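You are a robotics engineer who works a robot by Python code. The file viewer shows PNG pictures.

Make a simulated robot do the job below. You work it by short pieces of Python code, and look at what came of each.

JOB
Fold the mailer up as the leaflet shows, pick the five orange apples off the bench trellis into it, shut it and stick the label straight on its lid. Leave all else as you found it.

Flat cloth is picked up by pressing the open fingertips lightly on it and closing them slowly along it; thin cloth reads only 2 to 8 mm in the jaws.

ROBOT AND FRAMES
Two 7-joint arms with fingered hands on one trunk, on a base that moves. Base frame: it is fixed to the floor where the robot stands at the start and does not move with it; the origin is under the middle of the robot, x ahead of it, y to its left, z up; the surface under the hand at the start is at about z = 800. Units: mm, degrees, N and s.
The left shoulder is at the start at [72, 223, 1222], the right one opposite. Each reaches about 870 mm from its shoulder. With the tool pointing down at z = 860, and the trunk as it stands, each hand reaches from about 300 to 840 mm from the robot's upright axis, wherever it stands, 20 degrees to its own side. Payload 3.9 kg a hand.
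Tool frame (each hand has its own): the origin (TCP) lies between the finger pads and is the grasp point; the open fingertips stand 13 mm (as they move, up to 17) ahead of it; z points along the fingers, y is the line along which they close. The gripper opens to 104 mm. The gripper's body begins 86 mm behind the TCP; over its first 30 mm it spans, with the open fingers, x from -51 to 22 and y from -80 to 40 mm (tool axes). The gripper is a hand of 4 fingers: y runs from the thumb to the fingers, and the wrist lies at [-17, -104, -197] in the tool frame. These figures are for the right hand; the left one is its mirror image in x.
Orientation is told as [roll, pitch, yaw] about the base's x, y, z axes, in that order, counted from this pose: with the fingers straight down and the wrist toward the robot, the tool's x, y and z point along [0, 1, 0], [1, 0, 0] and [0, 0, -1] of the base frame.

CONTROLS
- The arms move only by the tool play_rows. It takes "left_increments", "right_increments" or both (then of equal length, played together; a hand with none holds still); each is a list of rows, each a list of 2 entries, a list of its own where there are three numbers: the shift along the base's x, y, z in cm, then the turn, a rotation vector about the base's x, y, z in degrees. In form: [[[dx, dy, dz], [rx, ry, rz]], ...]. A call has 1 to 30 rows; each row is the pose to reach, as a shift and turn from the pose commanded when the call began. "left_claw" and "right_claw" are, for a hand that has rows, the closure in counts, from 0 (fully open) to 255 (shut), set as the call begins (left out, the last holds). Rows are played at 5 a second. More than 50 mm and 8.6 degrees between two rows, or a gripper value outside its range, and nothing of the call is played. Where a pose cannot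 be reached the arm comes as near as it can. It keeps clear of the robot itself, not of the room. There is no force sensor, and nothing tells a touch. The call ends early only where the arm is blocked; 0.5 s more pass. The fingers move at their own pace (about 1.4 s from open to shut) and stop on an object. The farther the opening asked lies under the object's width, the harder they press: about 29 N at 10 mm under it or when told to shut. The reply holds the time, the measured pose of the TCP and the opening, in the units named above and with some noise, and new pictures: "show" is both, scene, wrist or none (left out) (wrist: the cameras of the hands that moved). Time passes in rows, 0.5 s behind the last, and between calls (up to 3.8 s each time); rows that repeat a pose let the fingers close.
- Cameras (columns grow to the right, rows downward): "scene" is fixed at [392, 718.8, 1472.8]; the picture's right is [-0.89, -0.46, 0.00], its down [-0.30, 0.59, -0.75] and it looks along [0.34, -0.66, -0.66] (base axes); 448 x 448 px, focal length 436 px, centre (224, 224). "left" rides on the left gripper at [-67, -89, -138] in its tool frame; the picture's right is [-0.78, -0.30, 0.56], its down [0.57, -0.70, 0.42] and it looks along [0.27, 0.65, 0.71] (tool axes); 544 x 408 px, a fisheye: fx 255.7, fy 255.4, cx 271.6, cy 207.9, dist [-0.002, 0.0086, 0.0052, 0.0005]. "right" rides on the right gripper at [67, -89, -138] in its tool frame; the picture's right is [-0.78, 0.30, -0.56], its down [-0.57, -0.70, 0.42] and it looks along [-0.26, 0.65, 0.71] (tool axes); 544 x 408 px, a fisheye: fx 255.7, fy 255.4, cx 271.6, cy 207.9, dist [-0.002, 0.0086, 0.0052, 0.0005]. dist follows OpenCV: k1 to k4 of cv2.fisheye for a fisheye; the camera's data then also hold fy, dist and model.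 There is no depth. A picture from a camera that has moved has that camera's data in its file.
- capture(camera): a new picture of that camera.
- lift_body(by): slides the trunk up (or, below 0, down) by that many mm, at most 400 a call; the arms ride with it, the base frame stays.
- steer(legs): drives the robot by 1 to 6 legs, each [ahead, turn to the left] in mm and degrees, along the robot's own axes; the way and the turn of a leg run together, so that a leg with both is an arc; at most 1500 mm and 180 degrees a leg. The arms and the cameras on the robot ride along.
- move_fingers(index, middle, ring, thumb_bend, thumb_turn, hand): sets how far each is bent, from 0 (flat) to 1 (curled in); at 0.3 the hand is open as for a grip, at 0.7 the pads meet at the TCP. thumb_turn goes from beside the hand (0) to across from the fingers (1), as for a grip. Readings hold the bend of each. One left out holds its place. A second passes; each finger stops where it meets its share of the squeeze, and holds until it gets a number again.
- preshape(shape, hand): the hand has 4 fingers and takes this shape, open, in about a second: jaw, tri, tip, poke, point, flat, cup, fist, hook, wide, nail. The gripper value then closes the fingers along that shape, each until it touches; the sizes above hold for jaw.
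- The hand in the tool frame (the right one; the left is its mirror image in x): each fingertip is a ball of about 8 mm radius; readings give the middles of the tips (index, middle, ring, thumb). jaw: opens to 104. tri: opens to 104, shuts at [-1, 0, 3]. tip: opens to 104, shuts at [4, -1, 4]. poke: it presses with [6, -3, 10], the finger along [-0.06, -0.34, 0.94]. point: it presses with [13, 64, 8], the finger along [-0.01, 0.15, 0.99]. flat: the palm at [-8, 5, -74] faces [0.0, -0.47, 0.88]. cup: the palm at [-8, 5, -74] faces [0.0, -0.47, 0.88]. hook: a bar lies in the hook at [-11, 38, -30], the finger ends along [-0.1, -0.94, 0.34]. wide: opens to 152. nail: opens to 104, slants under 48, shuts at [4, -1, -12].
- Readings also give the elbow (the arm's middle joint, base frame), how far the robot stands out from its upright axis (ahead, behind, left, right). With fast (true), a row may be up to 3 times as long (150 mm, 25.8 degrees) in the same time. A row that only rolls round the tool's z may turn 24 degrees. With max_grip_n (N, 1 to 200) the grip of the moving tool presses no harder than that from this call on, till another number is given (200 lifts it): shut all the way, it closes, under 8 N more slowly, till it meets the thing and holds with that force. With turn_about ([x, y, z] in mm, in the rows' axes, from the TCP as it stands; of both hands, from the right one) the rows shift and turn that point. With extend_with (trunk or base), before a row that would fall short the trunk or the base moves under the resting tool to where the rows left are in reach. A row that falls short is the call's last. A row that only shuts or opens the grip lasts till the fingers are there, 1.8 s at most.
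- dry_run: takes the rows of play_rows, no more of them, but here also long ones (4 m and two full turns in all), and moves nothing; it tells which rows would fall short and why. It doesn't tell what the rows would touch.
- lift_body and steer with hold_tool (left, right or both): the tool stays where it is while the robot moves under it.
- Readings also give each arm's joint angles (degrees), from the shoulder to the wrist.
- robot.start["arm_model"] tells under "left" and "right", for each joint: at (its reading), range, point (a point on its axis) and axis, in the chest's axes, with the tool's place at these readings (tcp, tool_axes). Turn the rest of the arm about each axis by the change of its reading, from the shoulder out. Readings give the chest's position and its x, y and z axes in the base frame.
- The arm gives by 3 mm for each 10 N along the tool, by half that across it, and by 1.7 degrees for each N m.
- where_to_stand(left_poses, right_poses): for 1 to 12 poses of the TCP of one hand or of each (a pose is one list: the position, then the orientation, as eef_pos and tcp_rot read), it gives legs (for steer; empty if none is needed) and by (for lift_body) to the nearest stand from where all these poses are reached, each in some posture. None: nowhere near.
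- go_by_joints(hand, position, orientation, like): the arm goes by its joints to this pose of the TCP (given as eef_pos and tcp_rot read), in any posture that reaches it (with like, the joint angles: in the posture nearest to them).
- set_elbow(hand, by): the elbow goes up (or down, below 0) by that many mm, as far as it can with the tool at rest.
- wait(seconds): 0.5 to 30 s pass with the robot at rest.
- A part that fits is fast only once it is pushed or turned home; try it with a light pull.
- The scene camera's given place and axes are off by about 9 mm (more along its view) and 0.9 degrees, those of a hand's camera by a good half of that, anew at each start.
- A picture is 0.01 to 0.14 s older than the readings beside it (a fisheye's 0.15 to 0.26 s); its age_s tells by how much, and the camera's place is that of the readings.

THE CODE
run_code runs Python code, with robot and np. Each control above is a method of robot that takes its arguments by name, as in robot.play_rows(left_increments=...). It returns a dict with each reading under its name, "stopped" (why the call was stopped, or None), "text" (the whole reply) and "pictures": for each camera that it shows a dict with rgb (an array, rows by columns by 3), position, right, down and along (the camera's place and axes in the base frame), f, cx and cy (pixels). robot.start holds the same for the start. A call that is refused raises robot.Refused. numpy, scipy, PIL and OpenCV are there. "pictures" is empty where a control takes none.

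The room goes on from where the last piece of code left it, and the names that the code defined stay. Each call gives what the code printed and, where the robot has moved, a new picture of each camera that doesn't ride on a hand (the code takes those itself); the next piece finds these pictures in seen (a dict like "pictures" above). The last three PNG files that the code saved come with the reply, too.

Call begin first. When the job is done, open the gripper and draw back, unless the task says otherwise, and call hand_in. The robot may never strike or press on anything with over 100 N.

Request:
begin()

```text
The code runs in /workdir/runs/start0.
t: 0.0
left_eef_pos: [419.9, 301.0, 1003.9]
left_tcp_rot: [0.0, -0.1, -0.1]
left_finger_gap: 103.7
left_shape: jaw
left_bend: [0.3, 0.3, 0.3, 0.3, 0.98]
left_fingertips: [[-11.5, 59.6, 3.5], [10.8, 59.0, 3.6], [35.0, 60.8, -0.4], [0.2, -60.5, 1.7]]
left_joint angles: [6.1, -9.1, 10.9, 143.8, -3.2, -111.2, -13.7]
left_elbow: [128.6, 182.4, 940.9]
right_eef_pos: [570.2, -139.6, 946.3]
right_tcp_rot: [-0.1, 0.1, -0.1]
right_finger_gap: 103.5
right_shape: jaw
right_bend: [0.3, 0.3, 0.3, 0.3, 0.98]
right_fingertips: [[11.8, 58.7, 3.4], [-10.7, 60.0, 3.7], [-34.7, 58.9, 0.0], [0.0, -59.6, 1.1]]
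right_joint angles: [19.8, 20.8, -25.6, 115.1, 7.6, -91.1, 36.2]
right_elbow: [200.6, -305.6, 974.5]
trunk travel left (down, up): [-674.0, 266.0]
robot x, y, heading: [1.2, -2.5, 0.1]
stands out: [647.0, 235.0, 358.0, 377.0]
chest position: [-0.1, -0.5, 1220.5]
chest axes: [[1.0, 0.0, -0.0001], [0.0, 1.0, 0.0], [0.0001, 0.0, 1.0]]
at 0 s; pictures: scene
```

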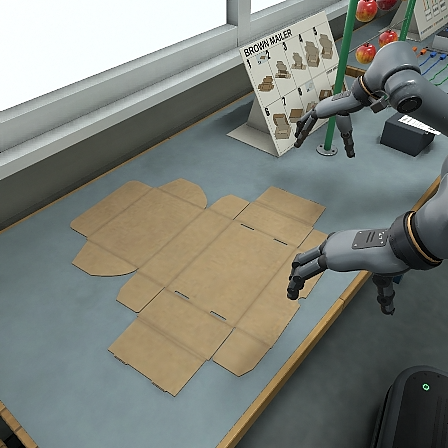

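```python
from PIL import Image
import cv2, json
def save(p,name,s=2):
    im=Image.fromarray(p['rgb']); im=im.resize((int(im.width*s),int(im.height*s)),Image.LANCZOS); im.save(name)
print(robot.start.keys())
print(robot.start['arm_model'])
for c in ['scene','left','right']:
    r=robot.capture(camera=c)
    p=r['pictures'][c]
    print({k:v for k,v in p.items() if k!='rgb'})
    save(p,c+'.png',2)
print(r['text'])
```

```text
dict_keys(['stopped', 'text', 't', 'left_eef_pos', 'left_tcp_rot', 'left_finger_gap', 'left_shape', 'left_bend', 'left_fingertips', 'left_joint angles', 'left_elbow', 'right_eef_pos', 'right_tcp_rot', 'right_finger_gap', 'right_shape', 'right_bend', 'right_fingertips', 'right_joint angles', 'right_elbow', 'trunk travel left (down, up)', 'robot x, y, heading', 'stands out', 'chest position', 'chest axes', 'pictures', 'arm_model'])
{'left': {'at': [6.07, -9.11, 10.91, 143.76, -3.2, -111.18, -13.72], 'range': [[-66.0, 170.0], [-23.0, 147.0], [-147.0, 147.0], [2.0, 144.0], [-164.0, 164.0], [-115.0, 115.0], [-172.0, 172.0]], 'point': [[69.8, 153.5, 0.1], [72.0, 223.0, 0.2], [80.2, 209.1, -85.0], [128.8, 181.4, -281.9], [209.3, 206.5, -206.5], [314.9, 317.6, -22.1], [348.0, 317.6, -66.0]], 'axis': [[0.0, -0.9553, -0.2955], [0.9944, -0.0313, 0.1012], [-0.095, 0.1599, 0.9826], [0.1422, -0.9747, 0.1723], [-0.5058, -0.2212, -0.8338], [0.1895, -0.9714, 0.1428], [-0.602, 0.0, 0.7985]], 'slides': [False, False, False, False, False, False, False], 'tcp': [419.4, 300.8, -218.6], 'tool_axes': [[-0.0001, 1.0, 0.0], [1.0, 0.0001, 0.0002], [0.0002, 0.0, -1.0]]}, 'right': {'at': [19.84, 20.8, -25.59, 115.13, 7.62, -91.1, 36.24], 'range': [[-66.0, 170.0], [-23.0, 147.0], [-147.0, 147.0], [2.0, 144.0], [-164.0, 164.0], [-115.0, 115.0], [-172.0, 172.0]], 'point': [[69.8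, -153.5, 0.1], [76.8, -222.7, 1.2], [106.2, -252.0, -74.9], [200.3, -305.6, -248.5], [289.3, -244.0, -215.8], [465.0, -156.6, -78.0], [498.1, -156.6, -121.9]], 'axis': [[0.0, -0.9553, 0.2955], [-0.9406, -0.1003, -0.3244], [0.3389, -0.3376, -0.8782], [0.3869, -0.8008, 0.4572], [0.6325, 0.5912, 0.5004], [0.4725, -0.8064, 0.3556], [0.6015, 0.0001, -0.7989]], 'slides': [False, False, False, False, False, False, False], 'tcp': [569.4, -139.8, -274.6], 'tool_axes': [[-0.0003, 1.0, -0.0001], [1.0, 0.0003, -0.0004], [-0.0004, -0.0001, -1.0]]}}
{'position': array([ 392. ,  718.8, 1472.8]), 'right': array([-0.8899, -0.4561,  0.    ]), 'down': array([-0.3033,  0.5917, -0.7469]), 'along': array([ 0.3407, -0.6647, -0.6649]), 'f': 435.8, 'cx': 224.0, 'cy': 224.0, 'age_s': 0.058}
{'position': array([ 330.6,  234.8, 1140.8]), 'right': array([-0.2967, -0.7761, -0.5564]), 'down': array([-0.7021,  0.5723, -0.4237]), 'along': array([ 0.6473,  0.265 , -0.7147]), 'f': 255.7, 'cx': 271.6, 'cy': 207.9, 'fy': 255.4, 'dist': array([-0.002 ,  0.0086,  0.0052,  0.0005]), 'model': 'fisheye', 'age_s': 0.183}
{'position': array([ 480.9,  -72.4, 1084.5]), 'right': array([ 0.2953, -0.7758,  0.5576]), 'down': array([-0.7013, -0.5724, -0.4249]), 'along': array([ 0.6488, -0.2655, -0.7131]), 'f': 255.7, 'cx': 271.6, 'cy': 207.9, 'fy': 255.4, 'dist': array([-0.002 ,  0.0086,  0.0052,  0.0005]), 'model': 'fisheye', 'age_s': 0.207}
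taken
at 0 s; pictures: scene.png, left.png, right.png
```

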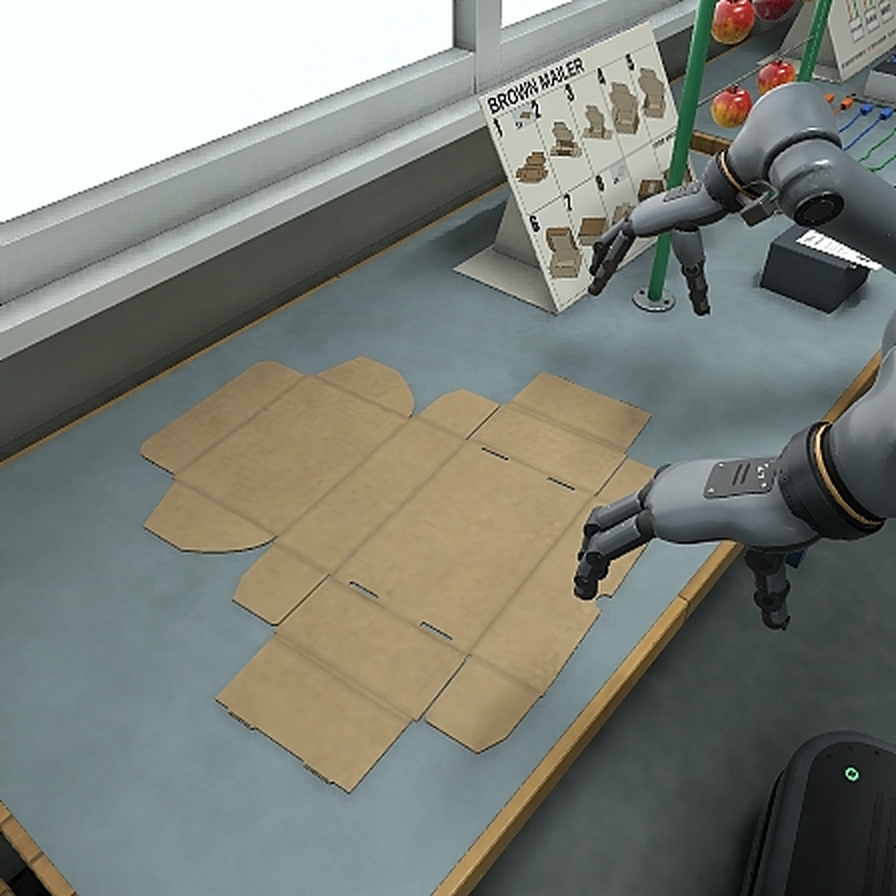

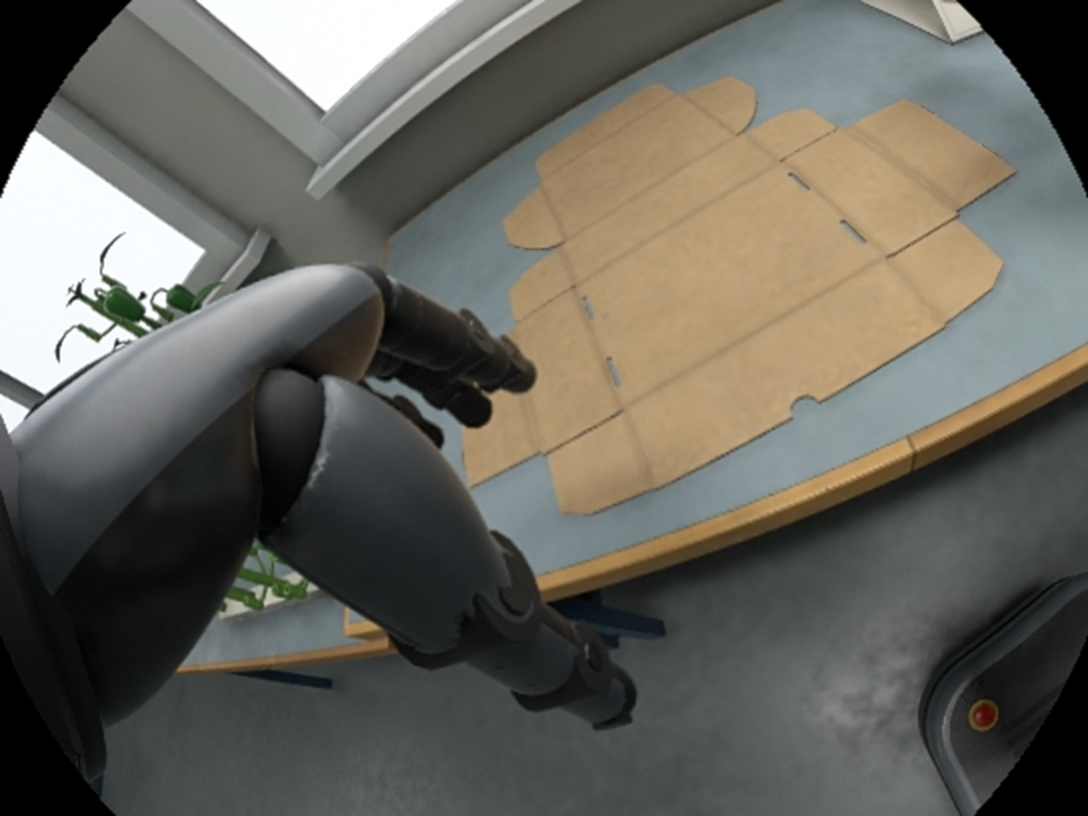

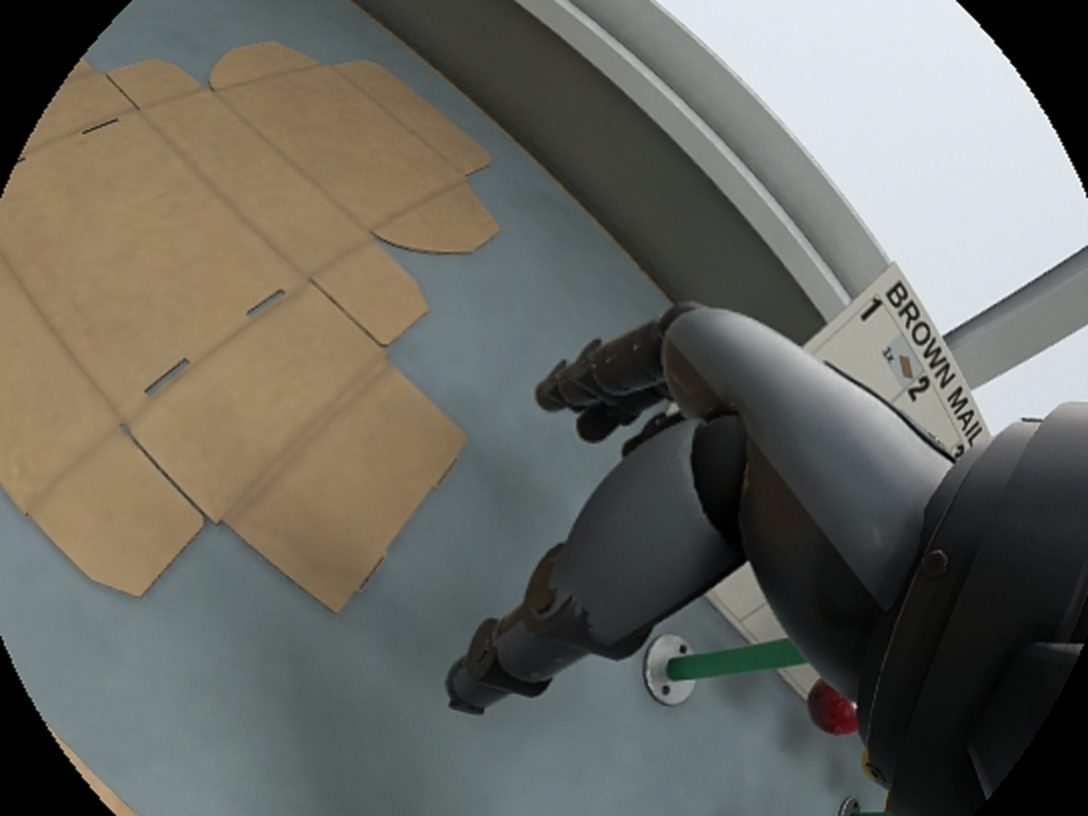

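```python
from scipy.spatial.transform import Rotation as Rot
np.set_printoptions(precision=1,suppress=True,linewidth=160)
R0=np.array([[0,1,0],[1,0,0],[0,0,-1.]]).T
def rpy2R(o): return Rot.from_euler('xyz',o,degrees=True).as_matrix()@R0
def R2rpy(R): return Rot.from_matrix(R@R0.T).as_euler('xyz',degrees=True)
def proj(p,P):
    P=np.atleast_2d(np.array(P,float)); d=P-p['position']
    x=d@p['right']; y=d@p['down']; z=d@p['along']
    if p.get('model')=='fisheye':
        r=np.hypot(x,y)+1e-9; th=np.arctan2(r,z); k=p['dist']
        td=th*(1+k[0]*th**2+k[1]*th**4+k[2]*th**6+k[3]*th**8)
        return np.stack([p['cx']+p['f']*td*x/r,p['cy']+p['fy']*td*y/r],-1)
    z=np.where(z>1,z,np.nan)
    return np.stack([p['cx']+p['f']*x/z,p['cy']+p['f']*y/z],-1)
def ray(p,u,v):
    if p.get('model')=='fisheye':
        a=(u-p['cx'])/p['f']; b=(v-p['cy'])/p['fy']; td=np.hypot(a,b)+1e-12; th=td; k=p['dist']
        for i in range(20): th=td/(1+k[0]*th**2+k[1]*th**4+k[2]*th**6+k[3]*th**8)
        d=np.sin(th)*(a/td*p['right']+b/td*p['down'])+np.cos(th)*p['along']
    else:
        d=(u-p['cx'])/p['f']*p['right']+(v-p['cy'])/p['f']*p['down']+p['along']
    return d/np.linalg.norm(d)
def onz(p,u,v,z=800):
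    d=ray(p,u,v); return p['position']+d*(z-p['position'][2])/d[2]
def tri(obs):
    A=np.zeros((3,3));b=np.zeros(3)
    for p,u,v in obs:
        d=ray(p,u,v);M=np.eye(3)-np.outer(d,d);A+=M;b+=M@p['position']
    X=np.linalg.solve(A,b)
    return X,[float(np.round(np.linalg.norm(np.cross(X-p['position'],ray(p,u,v))),1)) for p,u,v in obs]
def topview(p,name,xr=(350,1000),yr=(-200,600),z=800,s=1.4,grid=50):
    H=int((xr[1]-xr[0])*s);W=int((yr[1]-yr[0])*s)
    X,Y=np.meshgrid(xr[1]-np.arange(H)/s,yr[1]-np.arange(W)/s,indexing='ij')
    uv=proj(p,np.stack([X.ravel(),Y.ravel(),np.full(X.size,z)],-1)).reshape(H,W,2).astype(np.float32)
    im=cv2.remap(p['rgb'],uv[...,0],uv[...,1],cv2.INTER_CUBIC).copy()
    if grid:
        for x in range(int(np.ceil(xr[0]/grid)*grid),int(xr[1]),grid):
            r=int((xr[1]-x)*s); cv2.putText(im,str(x),(0,r),0,0.45,(255,255,0),1)
            for y in range(int(np.ceil(yr[0]/grid)*grid),int(yr[1]),grid):
                c=int((yr[1]-y)*s); cv2.drawMarker(im,(c,r),(255,0,0),cv2.MARKER_CROSS,7,1)
        for y in range(int(np.ceil(yr[0]/grid)*grid),int(yr[1]),grid):
            c=int((yr[1]-y)*s); cv2.putText(im,str(y),(c-12,12),0,0.45,(255,255,0),1)
    if name: Image.fromarray(im).save(name)
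    return im
def virt(p,target,fov=60,size=900,name=None,up=(0,0,1)):
    a=np.array(target,float)-p['position'];a/=np.linalg.norm(a)
    r=np.cross(a,up);r/=np.linalg.norm(r);d=np.cross(a,r)
    f=size/2/np.tan(np.radians(fov/2))
    U,V=np.meshgrid(np.arange(size)-size/2,np.arange(size)-size/2)
    P=p['position']+100*(a+U.ravel()[:,None]/f*r+V.ravel()[:,None]/f*d)
    uv=proj(p,P).reshape(size,size,2).astype(np.float32)
    im=cv2.remap(p['rgb'],uv[...,0],uv[...,1],cv2.INTER_CUBIC)
    if name: Image.fromarray(im).save(name)
    return dict(rgb=im,position=p['position'],right=r,down=d,along=a,f=f,cx=size/2,cy=size/2)
def cap(c): return robot.capture(camera=c)['pictures'][c]
S0=cap('scene');L0=cap('left');Rr0=cap('right')
topview(S0,'a.png');topview(L0,'b.png');topview(Rr0,'c.png')
```

```text
at 0 s; pictures: a.png, b.png, c.png
```

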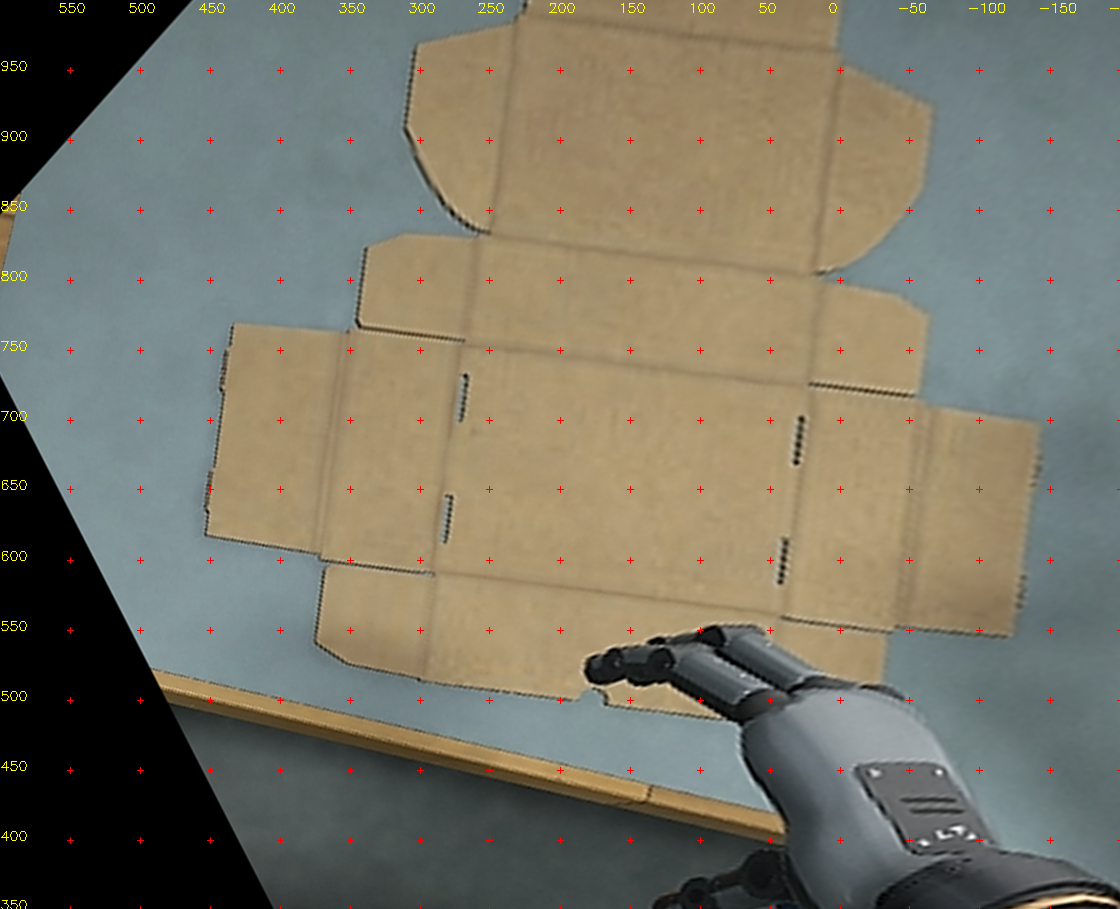

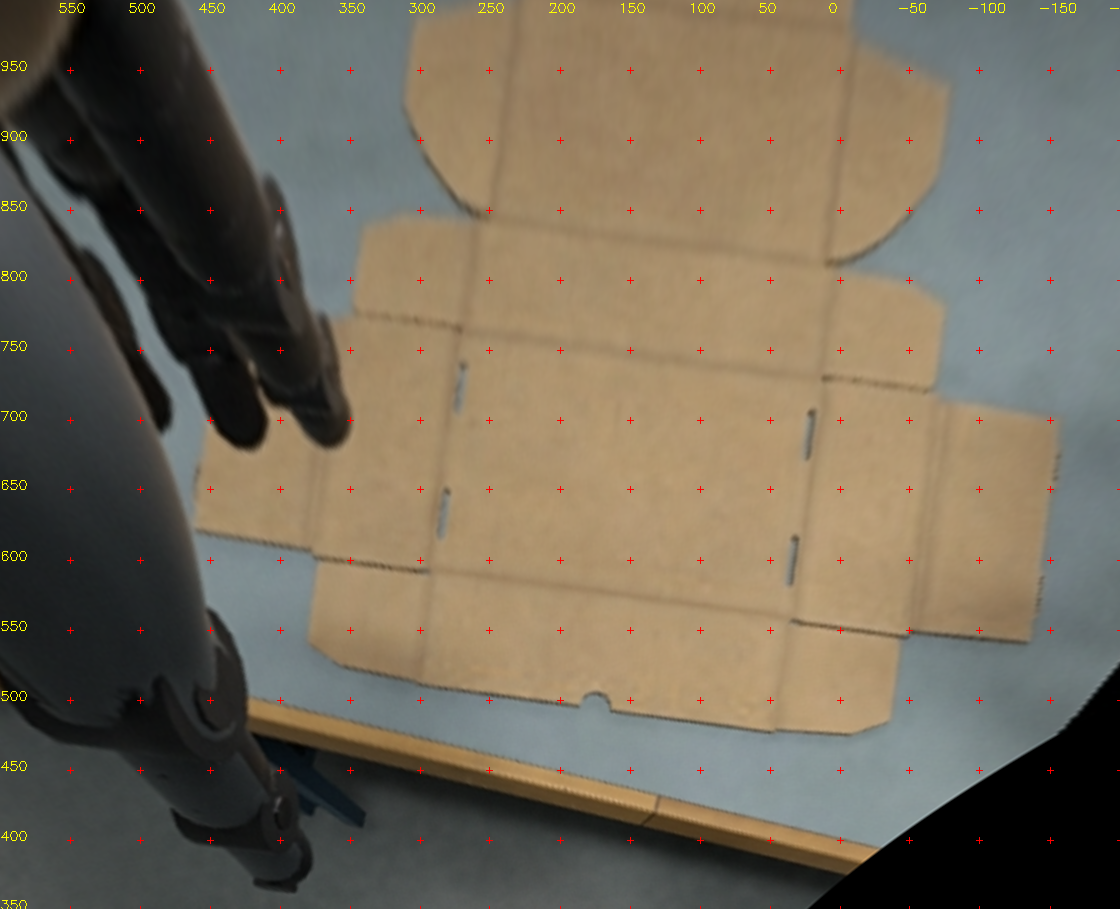

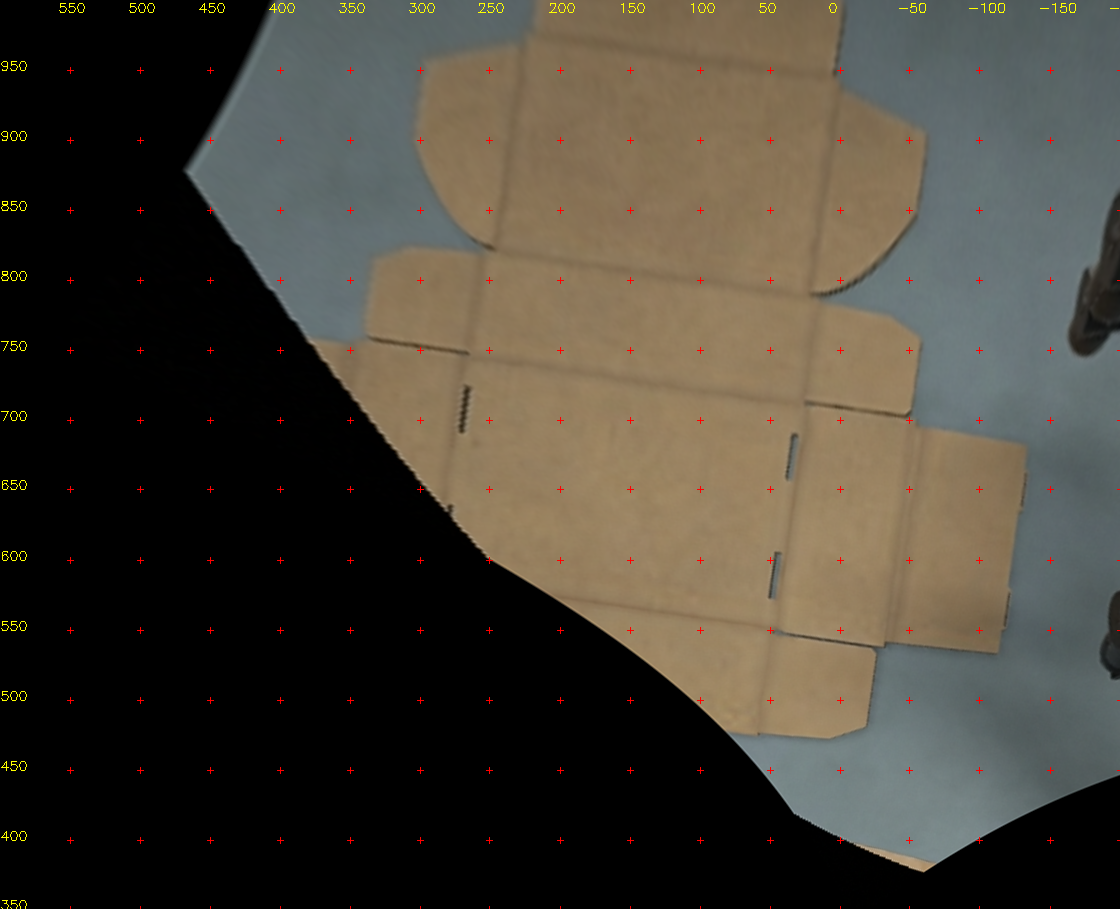

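```python
ST={'last':robot.start}
CMD={}
def meas(h,r=None):
    r=r or ST['last']; return np.array(r[h+'_eef_pos'],float), rpy2R(r[h+'_tcp_rot'])
def sync(h=None):
    for k in ([h] if h else ['left','right']): CMD[k]=meas(k)
sync()
def rep(r=None,full=False):
    r=r or ST['last']
    for h in ['left','right']:
        p,R=meas(h,r); e=p-CMD[h][0]; er=Rot.from_matrix(R@CMD[h][1].T).as_rotvec(degrees=True)
        print(h,p,np.array(r[h+'_tcp_rot']),'gap',r[h+'_finger_gap'],'err',e,er)
        if full: print('   j',r[h+'_joint angles'],'elb',r[h+'_elbow'],'bend',r[h+'_bend'],'tips',r[h+'_fingertips'])
    print('t',r['t'],'base',r['robot x, y, heading'],'chest',r['chest position'],'stopped',r['stopped'])
def interp(a,b,n):
    rv=Rot.from_matrix(b[1]@a[1].T).as_rotvec()
    return [(a[0]+(b[0]-a[0])*(i+1)/n, Rot.from_rotvec(rv*(i+1)/n).as_matrix()@a[1]) for i in range(n)]
def nsteps(a,b,step,astep):
    return max(1,int(np.ceil(max(np.linalg.norm(b[0]-a[0])/step, np.degrees(Rot.from_matrix(b[1]@a[1].T).magnitude())/astep)-1e-6)))
def torows(h,poses):
    p0,Rc=CMD[h]
    return [[[float(x) for x in (p-p0)/10],[float(x) for x in Rot.from_matrix(R@Rc.T).as_rotvec(degrees=True)]] for p,R in poses]
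def play(paths,**kw):
    n=max(len(v) for v in paths.values())
    paths={h:list(v)+[v[-1]]*(n-len(v)) for h,v in paths.items()}
    for i in range(0,n,30):
        a={h+'_increments':torows(h,v[i:i+30]) for h,v in paths.items()}
        r=robot.play_rows(**a,**kw); ST['last']=r
        if r['stopped'] or 'short' in r['text']:
            print('!!',r['stopped'],'|',[l for l in r['text'].split('\n') if not l.startswith(('left_','right_','chest','stands','trunk','robot x','t:'))])
            for h in paths: sync(h)
            return False
        for h,v in paths.items(): CMD[h]=v[i:i+30][-1]
    return True
def P_(h,p=None,o=None):
    p=CMD[h][0] if p is None else np.array(p,float)
    R=CMD[h][1] if o is None else (np.array(o,float) if np.shape(o)==(3,3) else rpy2R(o))
    return (p,R)
def path(h,wps,step=30,astep=7,start=None):
    out=[];a=start or CMD[h]
    for w in wps:
        out+=interp(a,w,nsteps(a,w,step,astep));a=w
    return out
def mv(h,p=None,o=None,step=30,astep=7,**kw):
    return play({h:path(h,[P_(h,p,o)],step,astep)},**kw)
def mv2(L,Rr,step=30,astep=7,**kw):
    n=max(nsteps(CMD['left'],L,step,astep),nsteps(CMD['right'],Rr,step,astep))
    return play({'left':interp(CMD['left'],L,n),'right':interp(CMD['right'],Rr,n)},**kw)
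def dry(h,wps,step=100,astep=20):
    r=robot.dry_run(**{h+'_increments':torows(h,path(h,wps,step,astep))}); print(r['text']); return r
CAMP={'left':np.array([-67,-89,-138.]),'right':np.array([67,-89,-138.])}
CAMA={'left':np.array([0.27,0.65,0.71]),'right':np.array([-0.26,0.65,0.71])}
for n,(u,v) in dict(leafL=(278,157),leafback=(227,135),post=(327,149),disp=(413,156)).items(): print(n,onz(S0,u,v))
print(tri([(S0,327,149),(Rr0,335,335)]))
print(tri([(S0,239,48),(Rr0,447,131)]))
print(tri([(S0,366,54),(Rr0,417,353)]))
```

```text
leafL [ 730.9 -274.6  800. ]
leafback [ 912.7 -316.8  800. ]
post [ 621.  -377.9  800. ]
disp [ 394.6 -452.7  800. ]
(array([ 608.6, -354.5,  809.3]), [9.0, 9.0])
(array([ 882.1, -319.9, 1059. ]), [3.3, 3.3])
(array([ 442.4,  187.3, 1248. ]), [49.3, 49.3])
at 0 s; pictures: none, as the robot has not moved
```

```python
dry('right',[P_('right',[480,-200,1020],[0,-20,-60])])
```

```text
every row is in reach
right fingertips at the last pose, as now bent (base frame): [[518.0, -243.0, 1038.0], [499.0, -256.0, 1037.0], [477.0, -266.0, 1041.0], [451.0, -152.0, 999.0]]
at 0 s; pictures: scene
```

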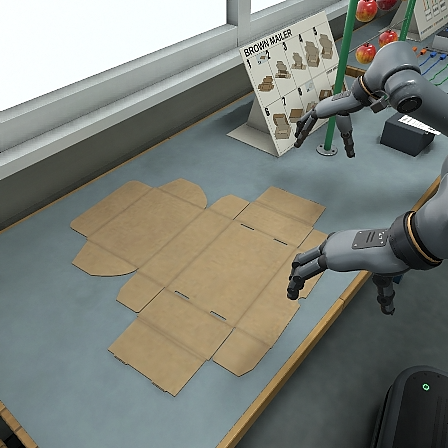

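```python
mv('right',[480,-200,1020],[0,-20,-60]); rep(full=True)
print(ST['last']['text'])
p=cap('right'); save(p,'a.png'); R1=p
```

```text
left [ 420.1  301.2 1003.8] [ 0.  -0.1 -0.1] gap 103.7 err [ 0.2  0.2 -0.1] [0. 0. 0.]
   j [5.9, -9.2, 10.9, 143.7, -3.2, -111.0, -13.8] elb [128.6, 181.1, 938.3] bend [0.3, 0.3, 0.3, 0.3, 0.98] tips [[-11.5, 59.6, 3.5], [10.8, 59.0, 3.6], [35.0, 60.8, -0.4], [0.2, -60.5, 1.7]]
right [ 478.7 -199.9 1020.6] [  0.1 -20.  -59.9] gap 103.3 err [-1.3  0.1  0.6] [ 0.  -0.1  0.1]
   j [13.2, 0.1, -30.6, 116.0, -57.8, -115.2, 61.7] elb [162.4, -204.4, 946.9] bend [0.3, 0.3, 0.3, 0.3, 0.98] tips [[11.8, 58.7, 3.4], [-10.7, 60.0, 3.7], [-35.4, 60.2, 0.5], [0.0, -59.6, 1.1]]
t 2.3 base [1.2, -2.5, 0.1] chest [0.9, 0.6, 1223.2] stopped None
t: 2.3
left_eef_pos: [420.1, 301.2, 1003.8]
left_tcp_rot: [0.0, -0.1, -0.1]
left_finger_gap: 103.7
left_shape: jaw
left_bend: [0.3, 0.3, 0.3, 0.3, 0.98]
left_fingertips: [[-11.5, 59.6, 3.5], [10.8, 59.0, 3.6], [35.0, 60.8, -0.4], [0.2, -60.5, 1.7]]
left_joint angles: [5.9, -9.2, 10.9, 143.7, -3.2, -111.0, -13.8]
left_elbow: [128.6, 181.1, 938.3]
right_eef_pos: [478.7, -199.9, 1020.6]
right_tcp_rot: [0.1, -20.0, -59.9]
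right_finger_gap: 103.3
right_shape: jaw
right_bend: [0.3, 0.3, 0.3, 0.3, 0.98]
right_fingertips: [[11.8, 58.7, 3.4], [-10.7, 60.0, 3.7], [-35.4, 60.2, 0.5], [0.0, -59.6, 1.1]]
right_joint angles: [13.2, 0.1, -30.6, 116.0, -57.8, -115.2, 61.7]
right_elbow: [162.4, -204.4, 946.9]
right joints allow a turn about the tool's z of: [10.0, -320.0]
trunk travel left (down, up): [-674.0, 266.0]
robot x, y, heading: [1.2, -2.5, 0.1]
stands out: [530.0, 235.0, 359.0, 288.0]
chest position: [0.9, 0.6, 1223.2]
chest axes: [[1.0, 0.0, -0.0001], [0.0, 1.0, -0.0002], [0.0001, 0.0002, 1.0]]
at 2 s; pictures: scene, a.png
```

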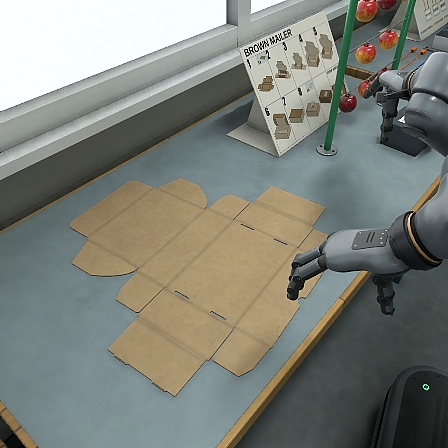

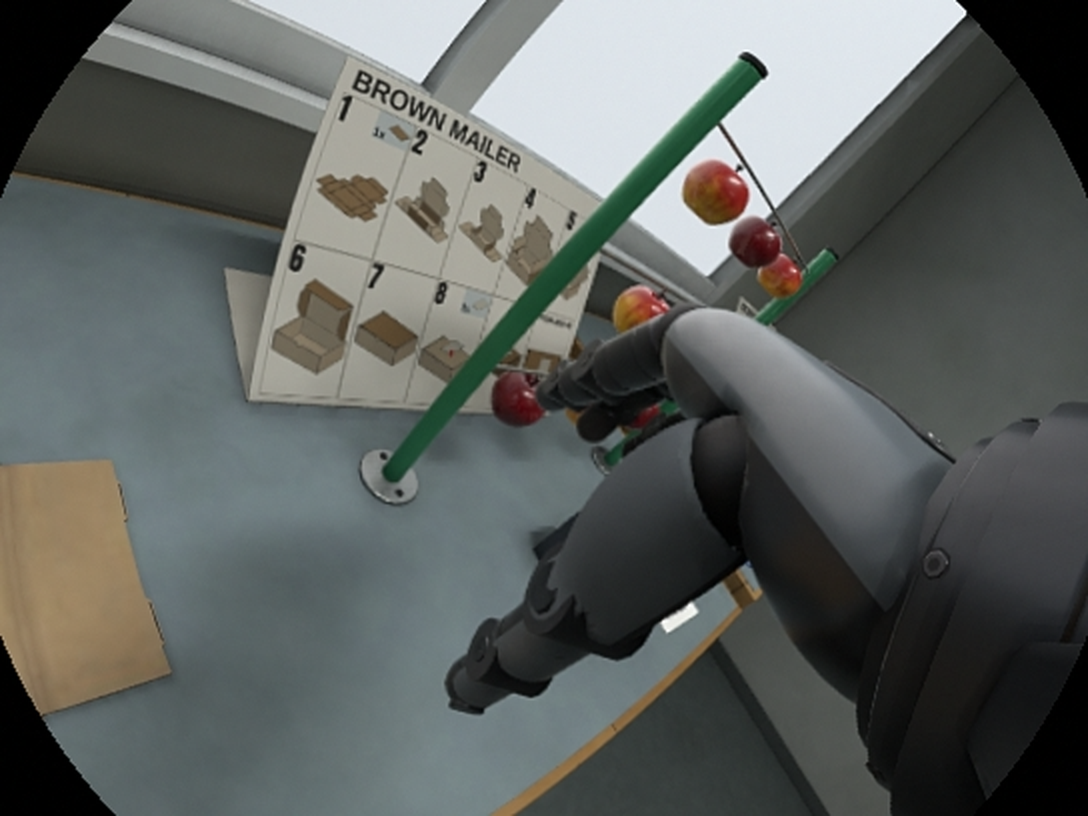

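```python
S1=seen['scene']
print(tri([(S1,239,48),(Rr0,447,131),(R1,173.5,28)]))
print(tri([(S1,278,157),(R1,124.5,200)]), onz(R1,124.5,200))
print(onz(R1,245,206.5), onz(R1,195,238), onz(R1,302,230))
print(tri([(S1,327,150),(Rr0,335,335),(R1,195,238)]))
print(tri([(S1,347,103),(Rr0,417,353),(R1,259,199)]))
virt(R1,[760,-420,930],60,1000,'a.png')
im=Image.fromarray(S1['rgb'][0:170,225:448]).resize((223*5,170*5),Image.LANCZOS);im.save('b.png')
```

```text
(array([ 882.7, -321.6, 1058.3]), [3.3, 3.5, 1.4])
(array([ 731.1, -285.2,  788.2]), [5.5, 5.5]) [ 715.5 -273.2  800. ]
[ 641.1 -567.3  800. ] [ 606.6 -365.9  800. ] [ 516.6 -730.8  800. ]
(array([ 610.3, -366.4,  798.6]), [9.3, 7.0, 3.2])
(array([ 620.3, -551.1,  855.6]), [9.9, 8.0, 3.6])
at 2 s; pictures: a.png, b.png
```

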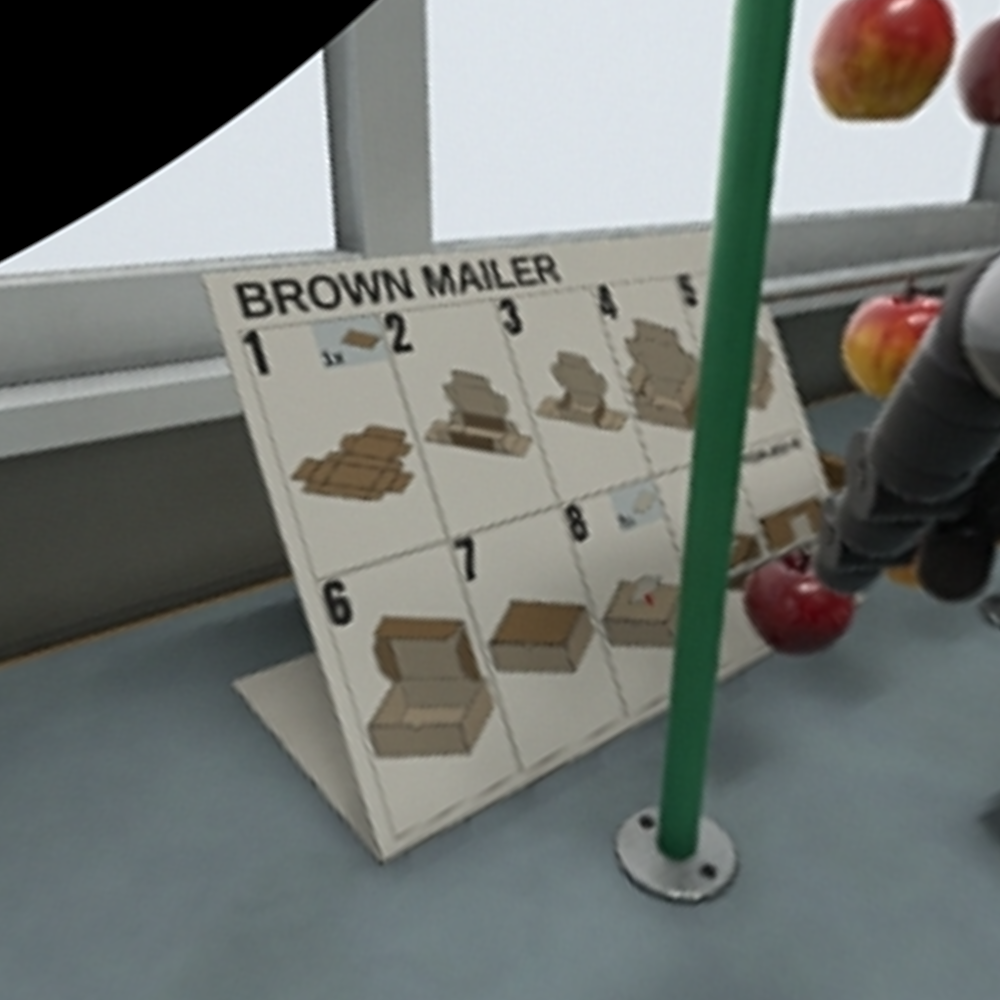

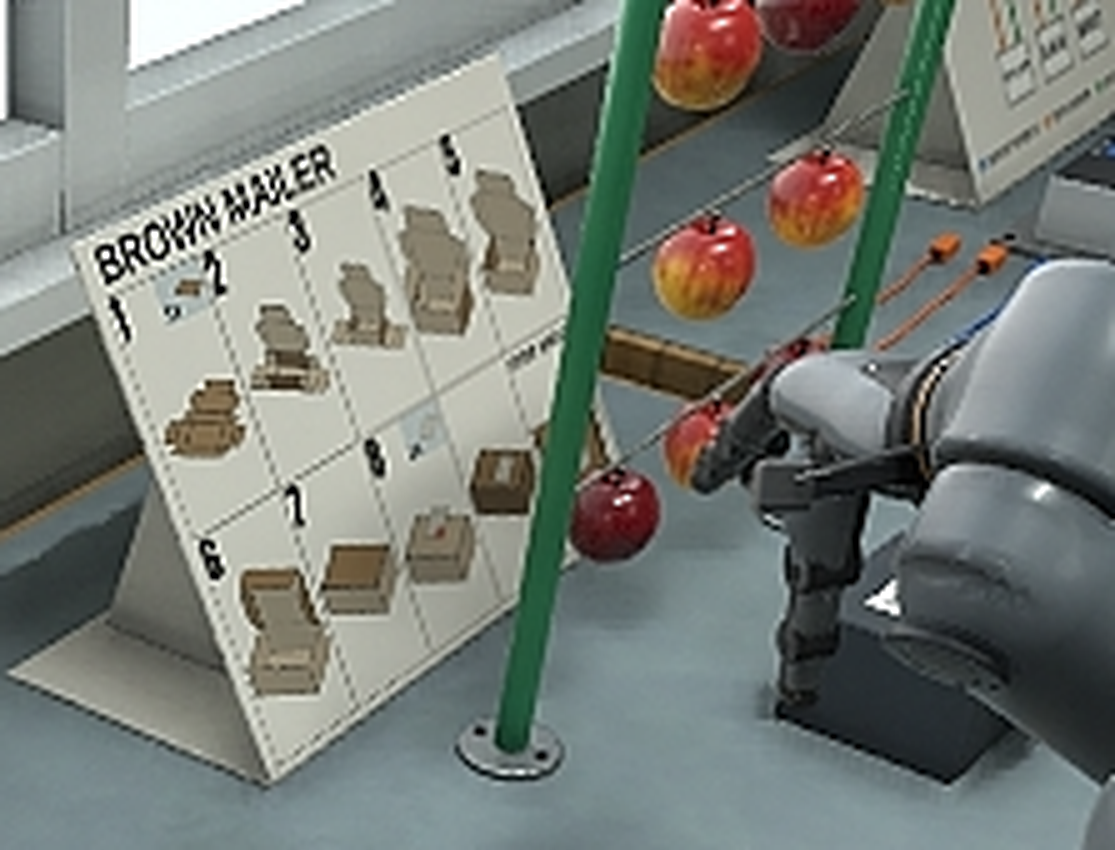

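```python
w=[P_('right',[420,-330,1060],[0,-20,-50]),P_('right',[400,-560,1060],[0,-25,-45])]
dry('right',w)
play({'right':path('right',w)}); rep()
R2=cap('right'); save(R2,'a.png')
```

```text
every row is in reach
right fingertips at the last pose, as now bent (base frame): [[447.0, -590.0, 1083.0], [431.0, -607.0, 1082.0], [413.0, -623.0, 1086.0], [361.0, -522.0, 1034.0]]
!! None | ["right hand out of reach, approached as far as the arm can: row 8 (row 8: the arm would meet the robot's body; short by 9.0 mm and 0.0 degrees)", "right joints allow a turn about the tool's z of: [0.0, 0.0]"]
left [ 419.9  300.6 1004. ] [ 0.  -0.1 -0.1] gap 103.7 err [ 0.  -0.4  0.1] [0. 0. 0.]
right [ 410.9 -408.7 1061.3] [  0.1 -21.5 -48. ] gap 103.3 err [0. 0. 0.] [0. 0. 0.]
t 4.4 base [1.2, -2.5, 0.1] chest [0.5, -0.9, 1222.9] stopped None
at 4 s; pictures: scene, a.png
```

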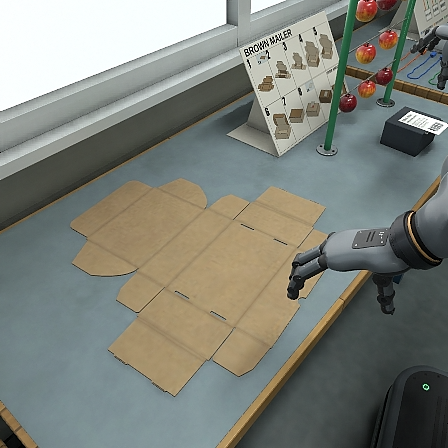

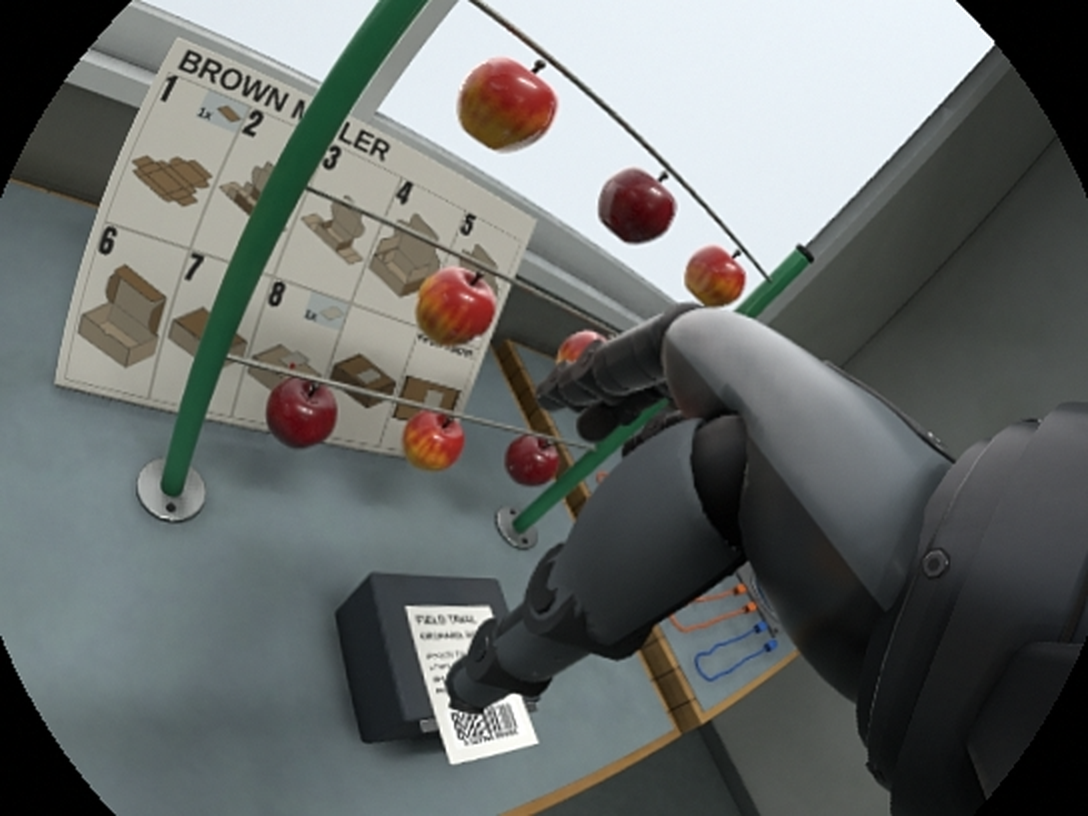

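```python
S2=seen['scene']
virt(R2,[740,-540,900],50,1100,'a.png',up=(0.5,-0.12,0.85))
mv('right',[450,-420,1000],[0,-15,-62]); rep()
R3=cap('right'); save(R3,'b.png')
virt(R3,[740,-540,900],55,1100,'c.png',up=(0.5,-0.12,0.85))
```

```text
left [ 419.8  301.1 1003.8] [ 0.  -0.1 -0.1] gap 103.7 err [-0.1  0.1 -0.1] [0. 0. 0.]
right [ 451.3 -419.2  998.7] [  0.  -15.6 -62.2] gap 103.3 err [ 1.3  0.8 -1.3] [-0.5 -0.3 -0.2]
t 5.6 base [1.2, -2.5, 0.1] chest [0.4, 0.2, 1220.8] stopped None
at 6 s; pictures: scene, a.png, b.png, c.png
```

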